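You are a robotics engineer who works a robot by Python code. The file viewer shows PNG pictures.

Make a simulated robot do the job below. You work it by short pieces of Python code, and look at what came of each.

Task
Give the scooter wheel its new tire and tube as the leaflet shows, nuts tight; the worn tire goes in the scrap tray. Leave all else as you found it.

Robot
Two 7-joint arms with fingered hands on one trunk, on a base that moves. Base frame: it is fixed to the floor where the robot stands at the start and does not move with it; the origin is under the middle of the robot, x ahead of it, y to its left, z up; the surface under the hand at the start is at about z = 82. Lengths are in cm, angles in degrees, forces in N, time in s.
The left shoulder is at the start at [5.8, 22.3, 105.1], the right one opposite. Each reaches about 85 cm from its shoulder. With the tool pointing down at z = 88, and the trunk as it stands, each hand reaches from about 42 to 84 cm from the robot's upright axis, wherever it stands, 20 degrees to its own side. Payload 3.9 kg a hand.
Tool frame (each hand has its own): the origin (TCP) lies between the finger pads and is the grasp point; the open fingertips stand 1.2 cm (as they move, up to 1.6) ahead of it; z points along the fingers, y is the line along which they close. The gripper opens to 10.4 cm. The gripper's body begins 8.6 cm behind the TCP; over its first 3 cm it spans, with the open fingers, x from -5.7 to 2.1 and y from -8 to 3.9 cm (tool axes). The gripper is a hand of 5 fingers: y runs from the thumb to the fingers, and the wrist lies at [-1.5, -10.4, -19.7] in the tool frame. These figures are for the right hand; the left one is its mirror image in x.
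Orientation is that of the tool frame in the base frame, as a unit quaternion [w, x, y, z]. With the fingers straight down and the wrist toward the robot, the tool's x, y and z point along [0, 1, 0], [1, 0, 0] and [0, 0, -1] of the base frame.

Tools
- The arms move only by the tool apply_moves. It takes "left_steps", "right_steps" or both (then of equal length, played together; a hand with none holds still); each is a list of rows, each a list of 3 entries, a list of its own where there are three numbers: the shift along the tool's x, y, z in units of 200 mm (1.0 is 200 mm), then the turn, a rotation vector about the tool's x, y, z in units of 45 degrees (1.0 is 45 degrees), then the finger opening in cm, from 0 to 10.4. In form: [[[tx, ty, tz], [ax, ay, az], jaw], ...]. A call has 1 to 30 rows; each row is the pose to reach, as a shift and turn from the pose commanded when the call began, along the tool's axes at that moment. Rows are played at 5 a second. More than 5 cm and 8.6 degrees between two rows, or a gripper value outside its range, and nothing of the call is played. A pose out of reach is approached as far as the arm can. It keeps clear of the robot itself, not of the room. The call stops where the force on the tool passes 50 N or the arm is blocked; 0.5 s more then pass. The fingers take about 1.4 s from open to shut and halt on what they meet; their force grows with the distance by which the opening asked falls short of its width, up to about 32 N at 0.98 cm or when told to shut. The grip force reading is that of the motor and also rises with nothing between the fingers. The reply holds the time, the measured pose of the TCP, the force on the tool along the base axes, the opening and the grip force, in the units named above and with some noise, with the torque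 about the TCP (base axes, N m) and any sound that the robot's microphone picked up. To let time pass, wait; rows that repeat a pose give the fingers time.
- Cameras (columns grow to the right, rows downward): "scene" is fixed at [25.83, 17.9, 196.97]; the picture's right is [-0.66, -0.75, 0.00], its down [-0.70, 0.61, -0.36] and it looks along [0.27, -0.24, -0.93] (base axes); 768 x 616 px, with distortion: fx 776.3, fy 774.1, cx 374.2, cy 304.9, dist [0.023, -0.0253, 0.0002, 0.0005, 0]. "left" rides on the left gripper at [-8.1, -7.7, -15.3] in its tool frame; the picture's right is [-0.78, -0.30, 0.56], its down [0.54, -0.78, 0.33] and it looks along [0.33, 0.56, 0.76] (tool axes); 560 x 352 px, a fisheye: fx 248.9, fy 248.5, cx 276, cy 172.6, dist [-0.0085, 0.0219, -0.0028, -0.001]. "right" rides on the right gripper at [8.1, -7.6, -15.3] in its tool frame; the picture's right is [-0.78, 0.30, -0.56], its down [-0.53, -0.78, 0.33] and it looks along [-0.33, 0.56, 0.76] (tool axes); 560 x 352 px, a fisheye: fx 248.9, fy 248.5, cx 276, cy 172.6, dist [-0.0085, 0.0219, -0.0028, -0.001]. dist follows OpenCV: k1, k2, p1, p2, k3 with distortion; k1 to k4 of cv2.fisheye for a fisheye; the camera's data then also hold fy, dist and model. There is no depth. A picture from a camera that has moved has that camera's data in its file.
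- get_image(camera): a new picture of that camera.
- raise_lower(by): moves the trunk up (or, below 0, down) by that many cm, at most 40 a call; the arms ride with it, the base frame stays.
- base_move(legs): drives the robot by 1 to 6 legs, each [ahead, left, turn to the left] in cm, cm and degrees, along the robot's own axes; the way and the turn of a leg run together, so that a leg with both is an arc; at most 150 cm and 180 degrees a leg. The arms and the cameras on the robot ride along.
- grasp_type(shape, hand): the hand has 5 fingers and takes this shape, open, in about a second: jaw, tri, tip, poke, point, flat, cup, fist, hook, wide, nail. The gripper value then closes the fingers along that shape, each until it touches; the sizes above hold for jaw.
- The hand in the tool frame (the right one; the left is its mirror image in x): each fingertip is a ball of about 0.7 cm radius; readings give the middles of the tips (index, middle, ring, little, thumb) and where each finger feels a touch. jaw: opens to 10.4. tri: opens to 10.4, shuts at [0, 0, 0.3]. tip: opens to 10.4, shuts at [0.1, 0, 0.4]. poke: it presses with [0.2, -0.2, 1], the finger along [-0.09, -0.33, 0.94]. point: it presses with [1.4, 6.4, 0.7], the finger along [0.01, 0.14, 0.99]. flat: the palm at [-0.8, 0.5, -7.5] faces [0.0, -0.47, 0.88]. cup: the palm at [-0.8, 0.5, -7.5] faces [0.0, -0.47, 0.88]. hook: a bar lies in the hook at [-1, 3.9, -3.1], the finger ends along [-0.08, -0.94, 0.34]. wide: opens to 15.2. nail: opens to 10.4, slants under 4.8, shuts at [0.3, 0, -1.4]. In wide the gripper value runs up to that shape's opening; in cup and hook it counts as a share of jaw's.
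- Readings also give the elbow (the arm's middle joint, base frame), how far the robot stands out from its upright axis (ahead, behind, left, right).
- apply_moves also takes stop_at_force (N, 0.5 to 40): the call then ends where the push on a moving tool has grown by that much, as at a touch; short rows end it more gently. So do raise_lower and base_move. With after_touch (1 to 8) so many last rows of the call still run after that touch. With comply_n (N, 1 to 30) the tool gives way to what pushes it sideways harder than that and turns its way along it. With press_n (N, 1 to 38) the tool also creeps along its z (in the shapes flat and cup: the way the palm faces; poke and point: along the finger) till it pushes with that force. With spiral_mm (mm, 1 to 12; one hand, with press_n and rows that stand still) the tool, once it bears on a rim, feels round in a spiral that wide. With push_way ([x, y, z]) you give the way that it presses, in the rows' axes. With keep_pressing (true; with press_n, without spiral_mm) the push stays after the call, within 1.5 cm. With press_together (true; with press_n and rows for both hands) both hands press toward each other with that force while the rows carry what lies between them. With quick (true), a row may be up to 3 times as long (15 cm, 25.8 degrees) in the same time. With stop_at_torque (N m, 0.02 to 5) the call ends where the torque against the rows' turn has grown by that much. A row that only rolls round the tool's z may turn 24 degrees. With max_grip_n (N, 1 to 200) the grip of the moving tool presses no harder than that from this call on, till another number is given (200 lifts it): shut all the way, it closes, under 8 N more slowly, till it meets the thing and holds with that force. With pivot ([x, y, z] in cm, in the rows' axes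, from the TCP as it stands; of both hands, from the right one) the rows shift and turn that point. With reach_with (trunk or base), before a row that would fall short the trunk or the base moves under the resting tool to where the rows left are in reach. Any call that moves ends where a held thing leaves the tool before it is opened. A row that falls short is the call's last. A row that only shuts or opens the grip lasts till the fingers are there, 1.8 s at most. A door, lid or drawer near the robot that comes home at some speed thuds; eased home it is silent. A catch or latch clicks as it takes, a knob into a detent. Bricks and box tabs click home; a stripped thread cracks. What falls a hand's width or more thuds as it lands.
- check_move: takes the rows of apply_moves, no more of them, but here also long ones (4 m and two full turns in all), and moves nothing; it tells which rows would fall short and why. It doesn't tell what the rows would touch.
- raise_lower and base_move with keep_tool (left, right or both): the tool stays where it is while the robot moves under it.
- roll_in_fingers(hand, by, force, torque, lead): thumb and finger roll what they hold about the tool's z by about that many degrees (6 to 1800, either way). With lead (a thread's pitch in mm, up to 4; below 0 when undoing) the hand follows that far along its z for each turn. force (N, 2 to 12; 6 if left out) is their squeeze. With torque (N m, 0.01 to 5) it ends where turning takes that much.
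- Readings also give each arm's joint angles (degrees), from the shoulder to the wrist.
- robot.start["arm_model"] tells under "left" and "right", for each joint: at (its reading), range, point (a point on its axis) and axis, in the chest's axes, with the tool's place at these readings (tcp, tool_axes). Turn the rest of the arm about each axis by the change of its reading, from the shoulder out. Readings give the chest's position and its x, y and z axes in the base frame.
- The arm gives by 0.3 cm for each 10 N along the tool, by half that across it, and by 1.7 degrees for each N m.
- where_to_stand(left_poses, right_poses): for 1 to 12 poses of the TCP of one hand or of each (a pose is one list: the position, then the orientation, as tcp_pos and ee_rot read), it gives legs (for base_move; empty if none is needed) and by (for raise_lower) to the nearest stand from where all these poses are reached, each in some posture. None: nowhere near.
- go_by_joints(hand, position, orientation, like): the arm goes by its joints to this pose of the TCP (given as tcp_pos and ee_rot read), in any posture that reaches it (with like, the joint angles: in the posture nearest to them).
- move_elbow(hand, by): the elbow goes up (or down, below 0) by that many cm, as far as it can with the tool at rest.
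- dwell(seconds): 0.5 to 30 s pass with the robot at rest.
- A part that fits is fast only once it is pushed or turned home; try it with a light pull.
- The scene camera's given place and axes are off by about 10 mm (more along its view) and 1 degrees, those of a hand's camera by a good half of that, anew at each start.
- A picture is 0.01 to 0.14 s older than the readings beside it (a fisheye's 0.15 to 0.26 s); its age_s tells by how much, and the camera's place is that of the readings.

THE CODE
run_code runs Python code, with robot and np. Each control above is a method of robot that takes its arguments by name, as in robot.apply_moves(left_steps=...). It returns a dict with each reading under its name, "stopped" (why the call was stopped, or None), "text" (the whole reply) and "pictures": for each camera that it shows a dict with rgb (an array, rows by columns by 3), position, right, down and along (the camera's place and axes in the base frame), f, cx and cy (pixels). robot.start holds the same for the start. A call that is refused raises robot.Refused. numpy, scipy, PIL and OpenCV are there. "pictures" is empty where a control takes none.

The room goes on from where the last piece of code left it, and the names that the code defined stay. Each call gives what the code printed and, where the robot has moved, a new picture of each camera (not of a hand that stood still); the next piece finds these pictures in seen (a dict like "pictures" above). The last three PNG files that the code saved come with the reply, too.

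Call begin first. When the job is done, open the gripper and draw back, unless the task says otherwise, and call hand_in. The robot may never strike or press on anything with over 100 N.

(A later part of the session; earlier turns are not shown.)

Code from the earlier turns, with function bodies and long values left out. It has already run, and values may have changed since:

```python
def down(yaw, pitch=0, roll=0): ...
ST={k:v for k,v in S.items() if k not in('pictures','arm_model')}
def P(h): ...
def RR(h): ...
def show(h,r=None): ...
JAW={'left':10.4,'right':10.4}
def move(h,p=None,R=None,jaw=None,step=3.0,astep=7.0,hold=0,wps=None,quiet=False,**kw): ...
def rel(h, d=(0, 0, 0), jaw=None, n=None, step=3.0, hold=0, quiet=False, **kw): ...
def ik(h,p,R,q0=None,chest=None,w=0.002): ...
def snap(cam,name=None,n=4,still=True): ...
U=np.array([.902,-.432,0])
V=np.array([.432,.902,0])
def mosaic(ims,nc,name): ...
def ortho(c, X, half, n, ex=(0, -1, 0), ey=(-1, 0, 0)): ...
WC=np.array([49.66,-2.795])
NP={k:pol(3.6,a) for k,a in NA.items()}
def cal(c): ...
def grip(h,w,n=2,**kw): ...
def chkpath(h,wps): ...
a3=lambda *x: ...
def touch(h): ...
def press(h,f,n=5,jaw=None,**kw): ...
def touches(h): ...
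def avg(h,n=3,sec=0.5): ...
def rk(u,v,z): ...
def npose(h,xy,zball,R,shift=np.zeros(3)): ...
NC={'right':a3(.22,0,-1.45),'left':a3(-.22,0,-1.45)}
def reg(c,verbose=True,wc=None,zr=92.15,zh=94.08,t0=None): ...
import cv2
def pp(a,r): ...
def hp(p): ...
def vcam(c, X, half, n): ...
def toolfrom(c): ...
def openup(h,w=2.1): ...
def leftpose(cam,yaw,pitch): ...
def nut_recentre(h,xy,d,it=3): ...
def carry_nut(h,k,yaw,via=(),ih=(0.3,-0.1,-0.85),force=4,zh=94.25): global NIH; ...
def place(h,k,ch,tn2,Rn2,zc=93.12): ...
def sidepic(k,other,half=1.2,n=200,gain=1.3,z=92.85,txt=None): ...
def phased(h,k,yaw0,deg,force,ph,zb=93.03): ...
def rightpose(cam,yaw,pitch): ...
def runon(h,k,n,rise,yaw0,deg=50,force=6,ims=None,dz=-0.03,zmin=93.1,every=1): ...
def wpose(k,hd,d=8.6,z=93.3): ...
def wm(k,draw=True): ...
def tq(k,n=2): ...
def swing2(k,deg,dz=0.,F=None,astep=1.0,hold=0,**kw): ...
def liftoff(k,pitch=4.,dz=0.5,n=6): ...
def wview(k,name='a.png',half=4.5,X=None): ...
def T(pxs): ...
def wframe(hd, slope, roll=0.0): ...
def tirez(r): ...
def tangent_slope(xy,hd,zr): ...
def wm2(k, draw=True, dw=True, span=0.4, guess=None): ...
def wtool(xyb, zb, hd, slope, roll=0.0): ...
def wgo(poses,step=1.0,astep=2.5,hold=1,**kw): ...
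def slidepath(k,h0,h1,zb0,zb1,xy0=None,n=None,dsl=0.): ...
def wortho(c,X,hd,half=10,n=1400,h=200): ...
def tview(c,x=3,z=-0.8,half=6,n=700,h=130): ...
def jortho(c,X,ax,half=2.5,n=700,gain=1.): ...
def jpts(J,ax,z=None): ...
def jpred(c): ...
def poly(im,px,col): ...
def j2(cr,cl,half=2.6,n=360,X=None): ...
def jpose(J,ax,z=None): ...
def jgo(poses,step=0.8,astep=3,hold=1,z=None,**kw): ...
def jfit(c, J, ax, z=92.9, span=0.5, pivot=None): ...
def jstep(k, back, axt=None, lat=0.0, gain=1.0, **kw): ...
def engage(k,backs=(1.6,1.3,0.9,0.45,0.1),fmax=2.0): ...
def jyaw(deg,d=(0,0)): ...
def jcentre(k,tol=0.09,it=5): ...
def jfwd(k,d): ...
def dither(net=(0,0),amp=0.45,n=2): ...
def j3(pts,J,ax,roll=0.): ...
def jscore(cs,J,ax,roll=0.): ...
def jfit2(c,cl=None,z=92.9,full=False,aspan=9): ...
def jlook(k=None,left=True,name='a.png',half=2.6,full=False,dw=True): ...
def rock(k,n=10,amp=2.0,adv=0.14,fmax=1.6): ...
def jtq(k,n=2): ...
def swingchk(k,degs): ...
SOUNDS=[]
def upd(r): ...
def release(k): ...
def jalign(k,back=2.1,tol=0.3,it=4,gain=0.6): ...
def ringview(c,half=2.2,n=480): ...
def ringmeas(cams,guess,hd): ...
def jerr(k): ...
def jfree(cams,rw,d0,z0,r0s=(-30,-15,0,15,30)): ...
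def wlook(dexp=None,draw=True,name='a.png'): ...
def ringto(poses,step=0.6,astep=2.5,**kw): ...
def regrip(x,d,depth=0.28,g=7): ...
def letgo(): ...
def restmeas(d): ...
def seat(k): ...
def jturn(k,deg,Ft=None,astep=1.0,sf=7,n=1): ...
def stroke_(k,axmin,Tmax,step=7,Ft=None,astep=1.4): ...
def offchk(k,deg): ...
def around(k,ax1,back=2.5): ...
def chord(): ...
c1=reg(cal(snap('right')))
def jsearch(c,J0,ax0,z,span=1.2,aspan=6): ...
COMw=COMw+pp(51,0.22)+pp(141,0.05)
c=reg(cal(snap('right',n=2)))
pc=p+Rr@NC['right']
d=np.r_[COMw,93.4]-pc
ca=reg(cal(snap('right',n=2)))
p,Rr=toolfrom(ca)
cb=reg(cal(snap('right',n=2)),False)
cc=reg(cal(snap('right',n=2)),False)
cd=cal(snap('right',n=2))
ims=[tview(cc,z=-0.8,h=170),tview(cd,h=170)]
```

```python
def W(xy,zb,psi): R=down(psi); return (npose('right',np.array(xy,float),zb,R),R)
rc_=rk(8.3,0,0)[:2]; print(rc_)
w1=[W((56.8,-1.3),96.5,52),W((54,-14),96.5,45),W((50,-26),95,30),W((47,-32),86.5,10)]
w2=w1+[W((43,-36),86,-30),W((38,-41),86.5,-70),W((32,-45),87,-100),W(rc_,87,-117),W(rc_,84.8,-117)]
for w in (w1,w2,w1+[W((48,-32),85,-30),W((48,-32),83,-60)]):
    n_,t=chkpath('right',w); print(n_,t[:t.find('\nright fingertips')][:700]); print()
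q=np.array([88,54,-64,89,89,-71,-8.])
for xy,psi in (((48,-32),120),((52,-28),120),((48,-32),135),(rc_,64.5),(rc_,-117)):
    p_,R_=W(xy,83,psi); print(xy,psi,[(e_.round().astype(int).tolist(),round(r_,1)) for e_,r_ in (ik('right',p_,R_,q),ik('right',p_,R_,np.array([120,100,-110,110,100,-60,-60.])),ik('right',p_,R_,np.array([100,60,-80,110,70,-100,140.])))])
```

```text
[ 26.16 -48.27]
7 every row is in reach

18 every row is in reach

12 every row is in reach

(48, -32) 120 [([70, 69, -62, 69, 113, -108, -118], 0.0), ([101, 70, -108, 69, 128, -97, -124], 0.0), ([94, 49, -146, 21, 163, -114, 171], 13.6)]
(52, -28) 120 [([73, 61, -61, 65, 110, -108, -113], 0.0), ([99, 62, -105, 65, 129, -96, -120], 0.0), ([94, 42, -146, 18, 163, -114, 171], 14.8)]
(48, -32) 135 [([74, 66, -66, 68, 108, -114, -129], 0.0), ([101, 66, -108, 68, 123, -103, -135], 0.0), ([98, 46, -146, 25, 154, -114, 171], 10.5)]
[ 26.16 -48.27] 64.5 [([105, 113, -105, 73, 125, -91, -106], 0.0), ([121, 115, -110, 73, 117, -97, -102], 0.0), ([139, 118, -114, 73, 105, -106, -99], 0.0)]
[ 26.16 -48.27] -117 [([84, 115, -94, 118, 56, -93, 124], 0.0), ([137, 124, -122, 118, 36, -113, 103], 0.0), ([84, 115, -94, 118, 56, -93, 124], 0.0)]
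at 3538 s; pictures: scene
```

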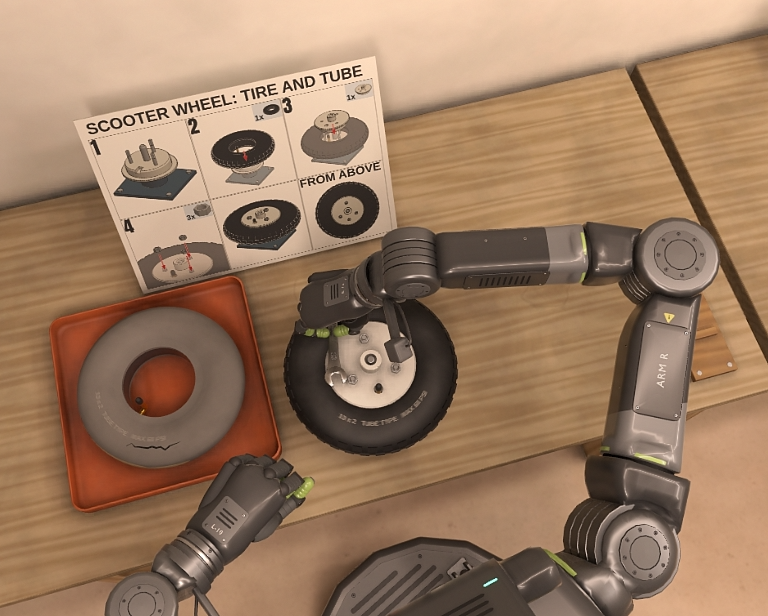

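```python
r=move('right',wps=w1,step=1.5,astep=4,hold=1); print(touch('right'))
if not r['stopped'] and ST['right_gripper_width']>0.3 and touches('right')[0] is not None:
    r=move('right',wps=w2[4:8],step=1.3,astep=5,hold=3); print(touch('right'),ST['right_joint angles'],ST['right_elbow'])
upd(robot.dwell(seconds=0.5)); c1=cal(snap('right')); p,Rr=toolfrom(c1); print(p+Rr@NC['right'],ST['right_mean force'])
mosaic([tview(c1,h=170),ortho(c1,rk(8,0,84.12),10,700,ex=np.r_[U[:2],0],ey=-np.r_[V[:2],0])[180:520]],2,'a.png')
```

```text
right p [ 46.93 -32.21  85.03] yaw 10.2 z [ 0. -0. -1.] F [-0.1 -0.8 -0.6] T [ 0.03  0.01 -0.01] w 0.41 gf 4.8 stop: None
right_touch: [[0.21, 0.32, -0.97], -, -, -, [0.32, -0.77, -0.94]]
right p [ 26.   -48.1   85.53] yaw -117.2 z [-0.  0. -1.] F [-0.1 -0.3 -1.7] T [-0.01  0.   -0.01] w 0.41 gf 4.8 stop: None
right_touch: [[0.23, 0.37, -0.98], -, -, -, [0.23, -0.76, -0.82]] [96.9, 117.5, -92.0, 119.5, 56.2, -104.5, 115.7] [-0.93, -36.99, 107.08]
[ 26.12 -48.06  86.98] [-0.54, 0.13, -0.68]
at 3553 s; pictures: scene, right, a.png
```

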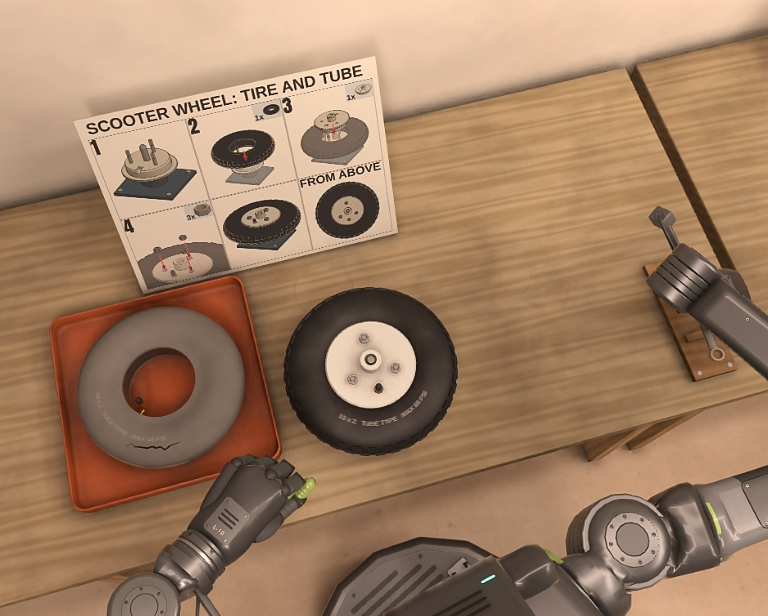

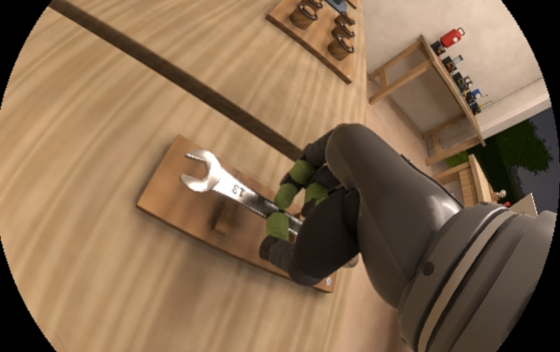

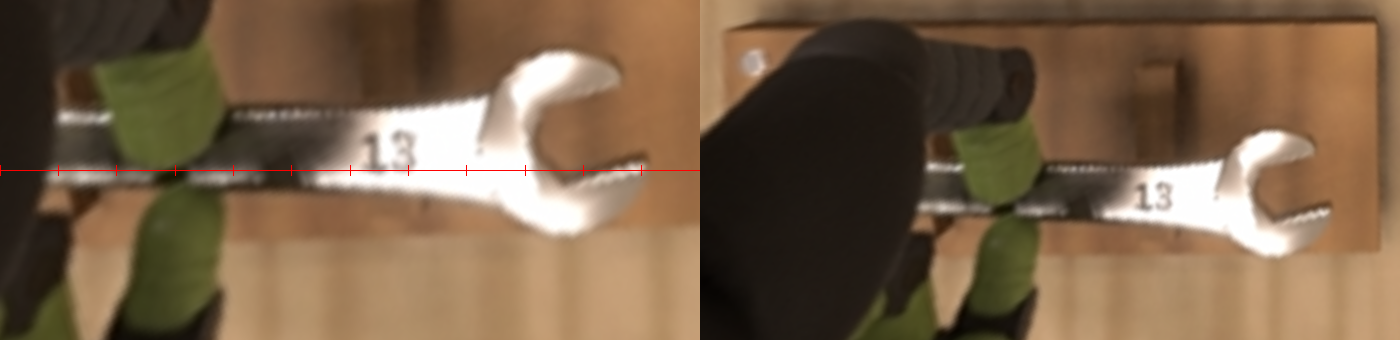

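```python
pc=p+Rr@NC['right']
r=rel('right',np.r_[U[:2]*0.55+V[:2]*0.1,85.4-pc[2]],step=.4,hold=1,stop_at_force=2.6)
for i in range(5):
    r=rel('right',(0,0,-0.17),n=1,hold=1,quiet=True); a=avg('right',2); print((P('right')+RR('right')@NC['right']).round(2),a['F'],ST['right_gripper_width'])
    if a['F'][2]>0.0: break
c0=cal(snap('right',n=2))
rko=lambda c,z=84.4: ortho(c,rk(8,0,z),10,700,ex=np.r_[U[:2],0],ey=-np.r_[V[:2],0])[180:520]
if a['F'][2]>-0.25:
    r=upd(robot.apply_moves(right_steps=[[[0,0,0],[0,0,0],float(w)] for w in (0.8,1.2,1.6,2.0,2.4,2.8,2.8)])); JAW['right']=2.8; print(touch('right'))
    r=rel('right',(0,0,5),step=0.7,stop_at_force=3)
upd(robot.dwell(seconds=1.0)); c1=cal(snap('right'))
mosaic([rko(c0),rko(c1)],2,'a.png')
```

```text
right p [ 26.48 -48.2   84.02] yaw -117.1 z [-0.  0. -1.] F [ 0.2 -0.1 -1.4] T [0.03 0.04 0.04] w 0.41 gf 5.4 stop: None
[ 26.6  -48.31  85.29] [-0.26 -0.38 -0.74] 0.41
[ 26.59 -48.28  85.04] [ 0.08  0.4  -0.96] 0.41
[ 26.49 -48.29  85.  ] [-0.13  0.08 -0.98] 0.41
[ 26.52 -48.31  84.95] [-0.23 -0.01  2.35] 0.42
no touch
right p [ 26.48 -48.33  88.22] yaw -117.2 z [-0.  0. -1.] F [-0.3 -1.4 -0.8] T [ 0.02 -0.03  0.02] w 2.63 gf 0.2 stop: None
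at 3567 s; pictures: scene, right, a.png
```

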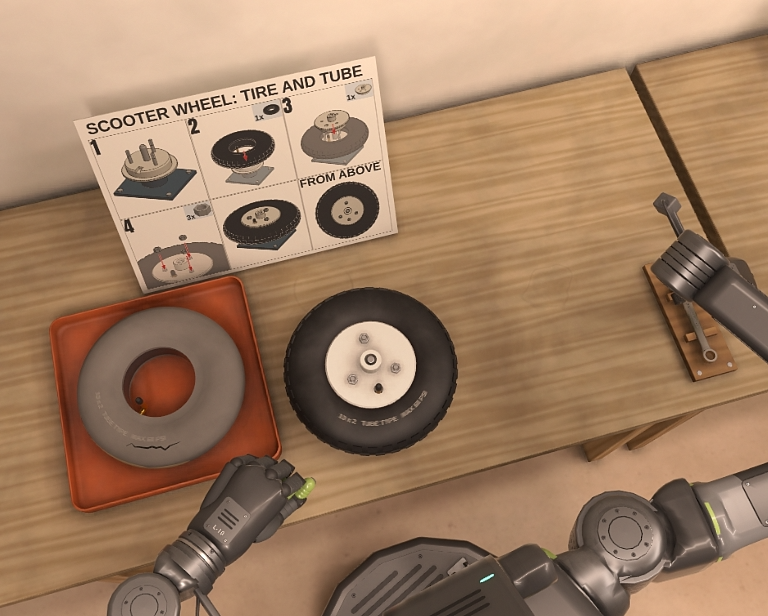

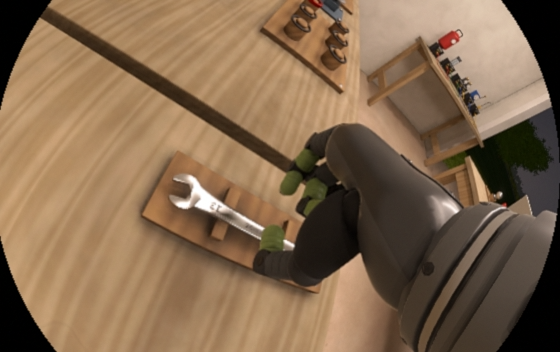

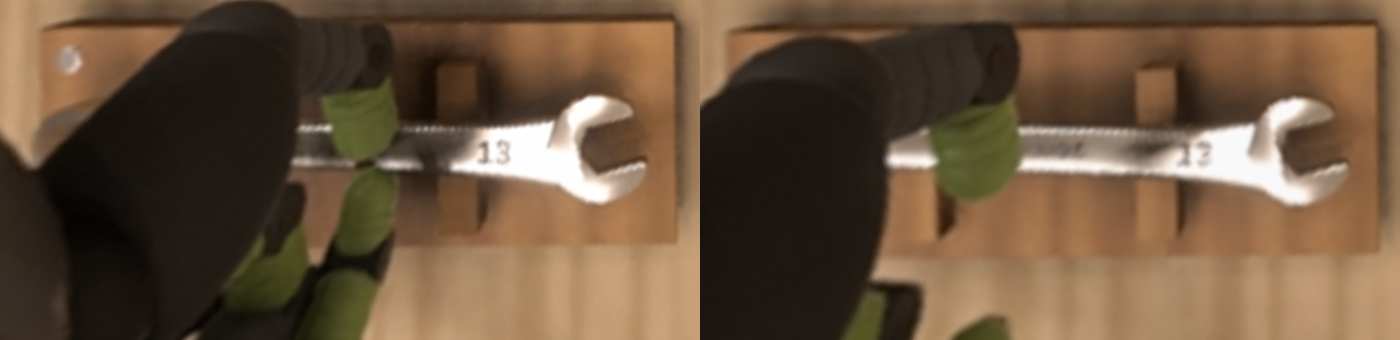

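```python
wps=[(a3(27,-48,96),down(-115)),(a3(36,-42,100),down(-70)),(a3(44,-32,102),down(-20)),(a3(54,-19,102),down(15))]
n_,t=chkpath('right',wps); print(t[:40]); assert t.startswith('every')
r=move('right',wps=wps,step=2.5,astep=6,hold=2,stop_at_force=8)
upd(robot.dwell(seconds=1.0)); cr=reg(cal(snap('right'))); cl=reg(cal(snap('left'))); cs=snap('scene')
print(robot.start['pictures'].keys())
s0=robot.start['pictures']['scene']['rgb']
mosaic([s0,cs['rgb']],2,'s.png')
ims=[vcam(cr,np.r_[WC[:2],92.3],7.5,740)[0],vcam(cl,np.r_[WC[:2],90.5],14,740)[0]]
mosaic(ims,2,'w.png')
mosaic([vcam(cr,np.r_[NP[k][:2],92.65],1.4,400)[0] for k in 'ABC'],3,'n.png')
```

```text
every row is in reach
right fingertips a
right p [ 54.09 -19.04 102.07] yaw 14.8 z [-0.01 -0.   -1.  ] F [-0.1 -0.5 -0.1] T [-0.05 -0.01  0.02] w 2.63 gf 0.0 stop: None
reg right [ 0.04 -0.   -0.18] 36 96
reg left [ 0.3  -0.62 -0.47] 36 72
dict_keys(['scene', 'right', 'left'])
at 3589 s; pictures: scene, right, s.png, w.png, n.png
```

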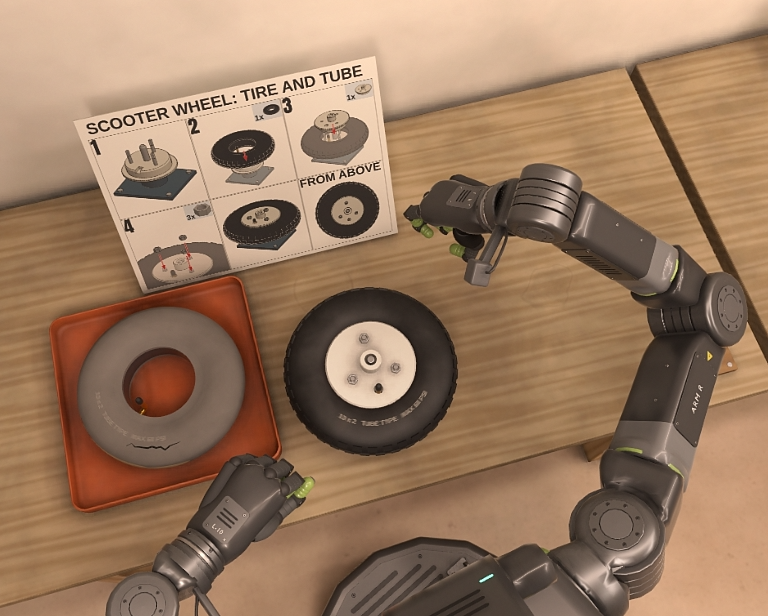

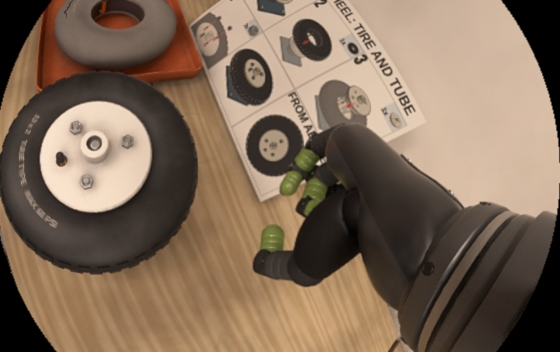

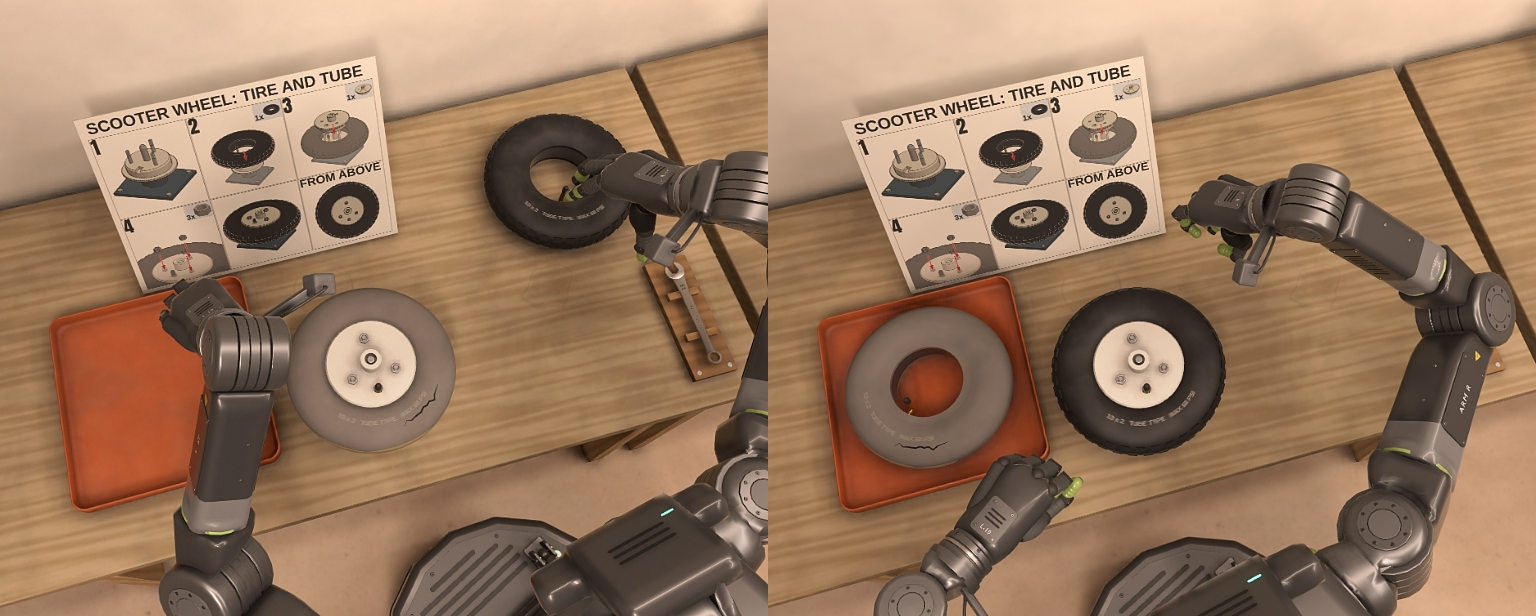

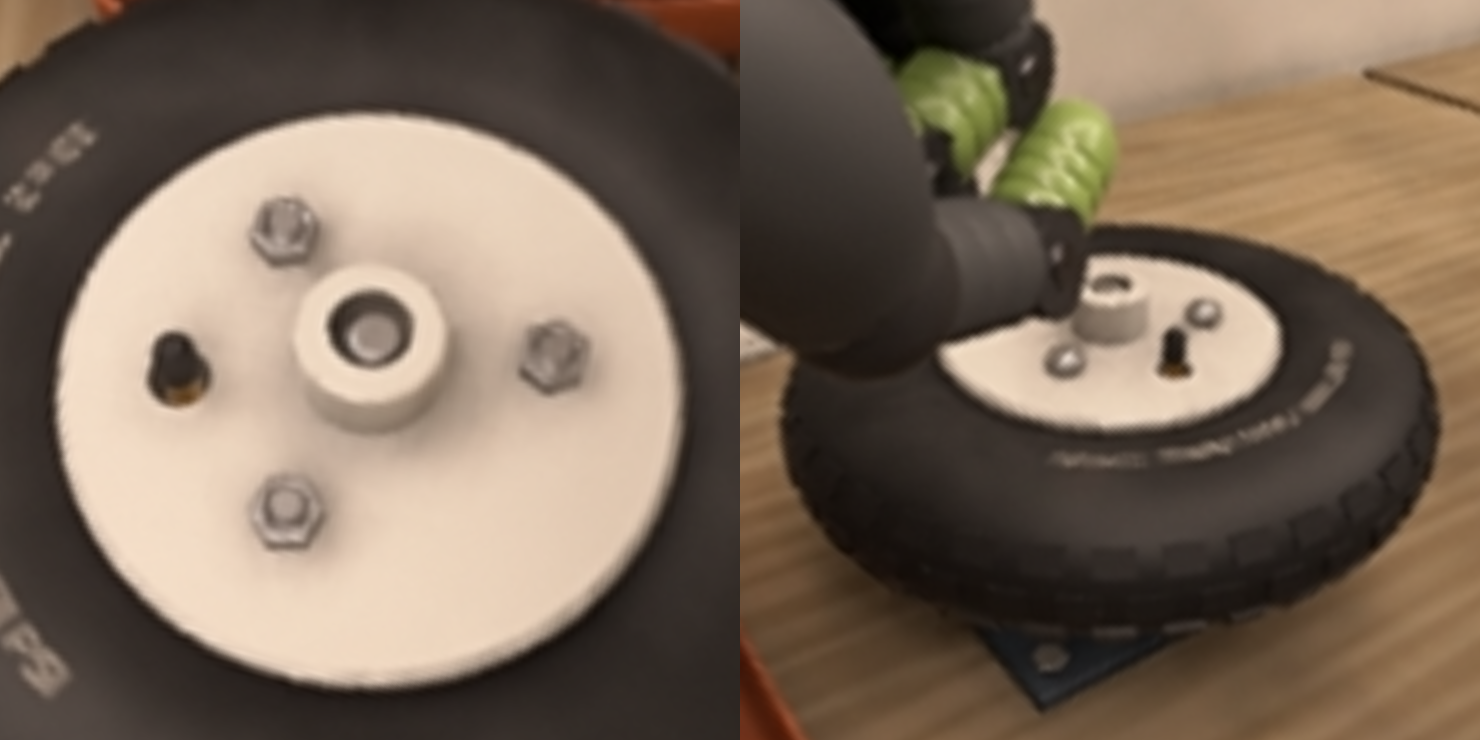

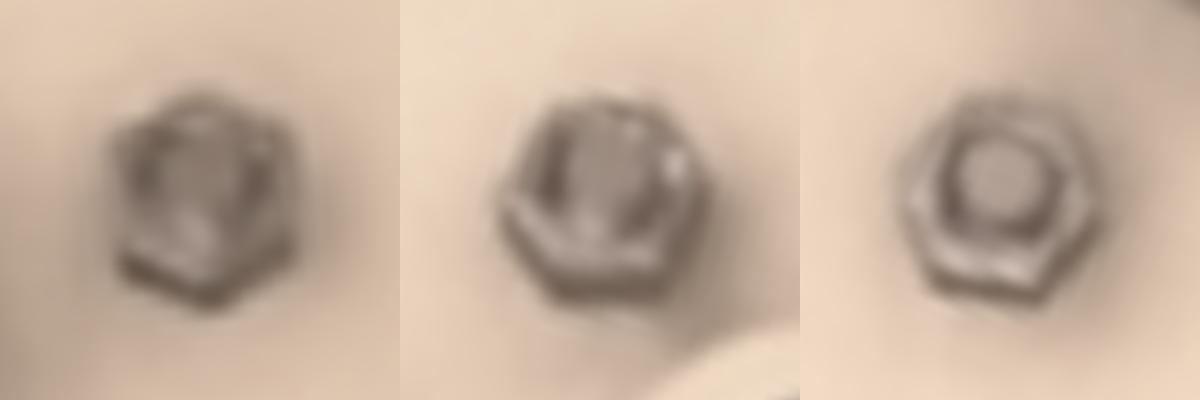

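```python
print(ST['right_joint angles'],ST['right_elbow'],ST['left_elbow'])
r=rel('right',(0,0,6),step=2,stop_at_force=8); r=rel('left',(0,3,4),step=2,stop_at_force=8)
upd(robot.grasp_type(shape='jaw',hand='right')); upd(robot.grasp_type(shape='jaw',hand='left'))
grip('right',10.4,2,max_grip_n=200); grip('left',10.4,2,max_grip_n=200)
print(ST['right_elbow'],ST['left_elbow'])
r=upd(robot.base_move(legs=[[-20,3,0]],stop_at_force=10)); print(r['stopped'],ST['robot x, y, heading'])
upd(robot.dwell(seconds=2.0)); show('right'); show('left')
cs=snap('scene')
mosaic([cv2.resize(im[240:400,620:768],None,fx=4.5,fy=4.5,interpolation=cv2.INTER_CUBIC) for im in (s0,cs['rgb'])],2,'a.png')
print([s for s in SOUNDS if 'out of reach' not in s[1]])
```

```text
[74.6, 68.2, -30.4, 112.0, 80.8, -94.1, 20.6] [25.05, -37.24, 103.05] [27.51, 62.15, 122.29]
right p [ 54.06 -19.22 108.15] yaw 14.8 z [-0.01 -0.   -1.  ] F [0.6 0.5 0. ] T [0.   0.03 0.01] w 2.63 gf 0.1 stop: None
left p [ 41.82  18.46 107.8 ] yaw -78.3 z [ 0.12 -0.56 -0.82] F [-0.3  0.8 -0.1] T [-0.01  0.    0.01] w 9.6 gf 0.1 stop: None
[28.54, -35.54, 105.29] [23.51, 63.33, 123.35]
None [-12.61, 18.71, -0.3]
right p [ 33.87 -16.17 108.22] yaw 14.7 z [-0.  0. -1.] F [-0.6  0.5  0. ] T [-0.03  0.01  0.03] w 10.4 gf 0.0 stop: None
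left p [ 21.75  21.52 107.98] yaw -78.4 z [ 0.11 -0.57 -0.82] F [ 0.3  0.5 -0.1] T [ 0.   -0.01  0.03] w 9.7 gf 0.1 stop: None
[(3114.1, "right joints allow a turn about the tool's z of: [60.0, -10.0]"), (3115.8, "right joints allow a turn about the tool's z of: [60.0, 0.0]"), (3118.1, "right joints allow a turn about the tool's z of: [60.0, 0.0]"), (3120.0, "right joints allow a turn about the tool's z of: [60.0, 0.0]"), (3122.0, "right joints allow a turn about the tool's z of: [60.0, 0.0]"), (3124.0, "right joints allow a turn about the tool's z of: [70.0, 0.0]"), (3125.8, "right joints allow a turn about the tool's z of: [70.0, -10.0]")]
at 3607 s; pictures: scene, right, left, a.png
```

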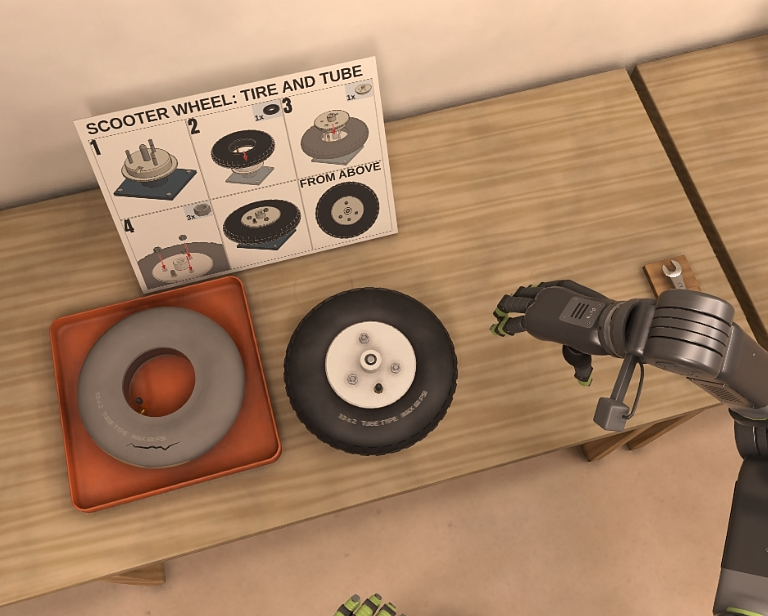

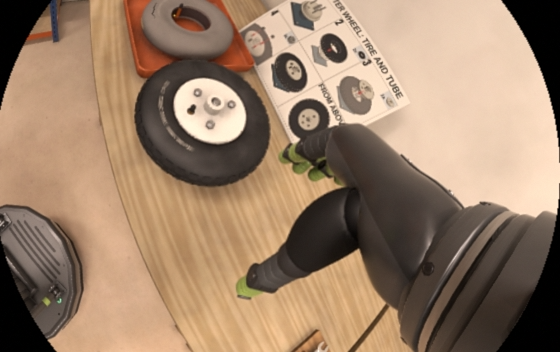

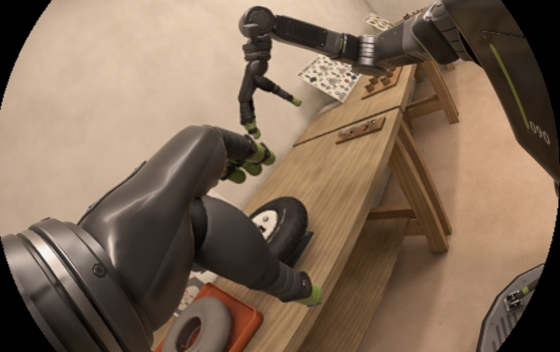

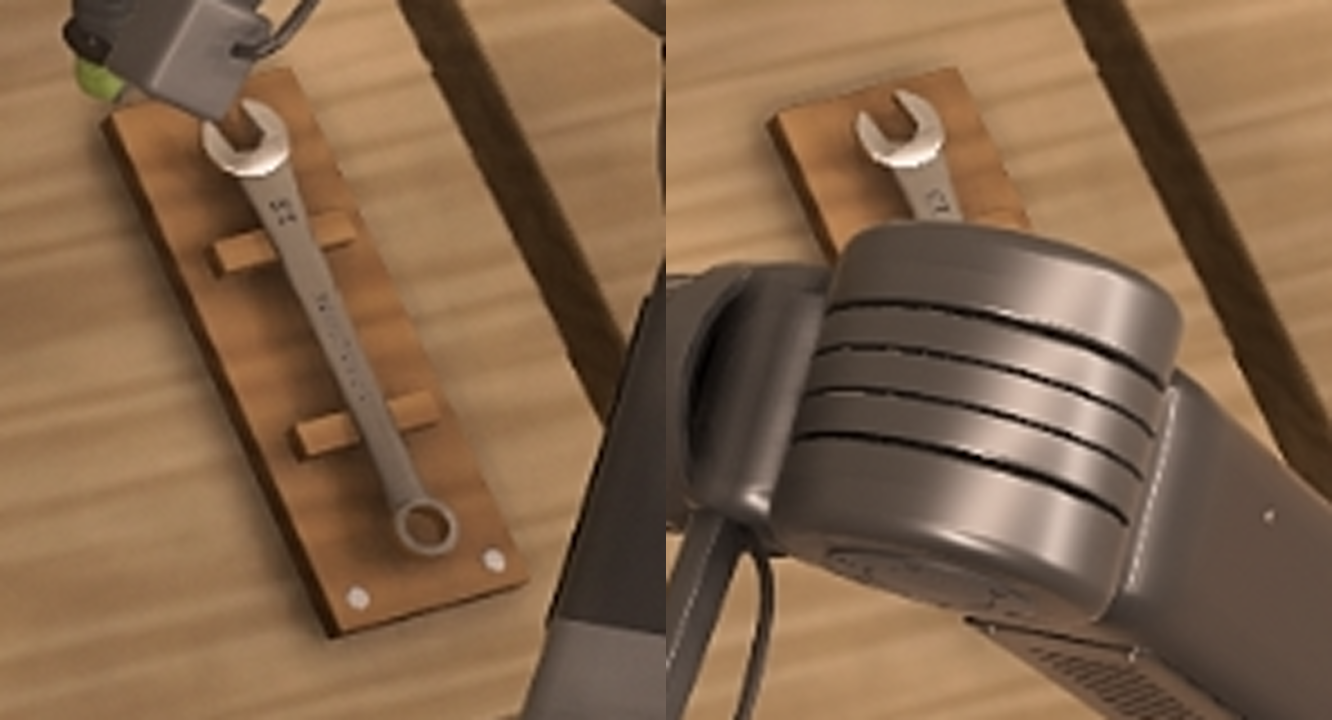

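Request:
hand_in()

```text
Handed in.
```

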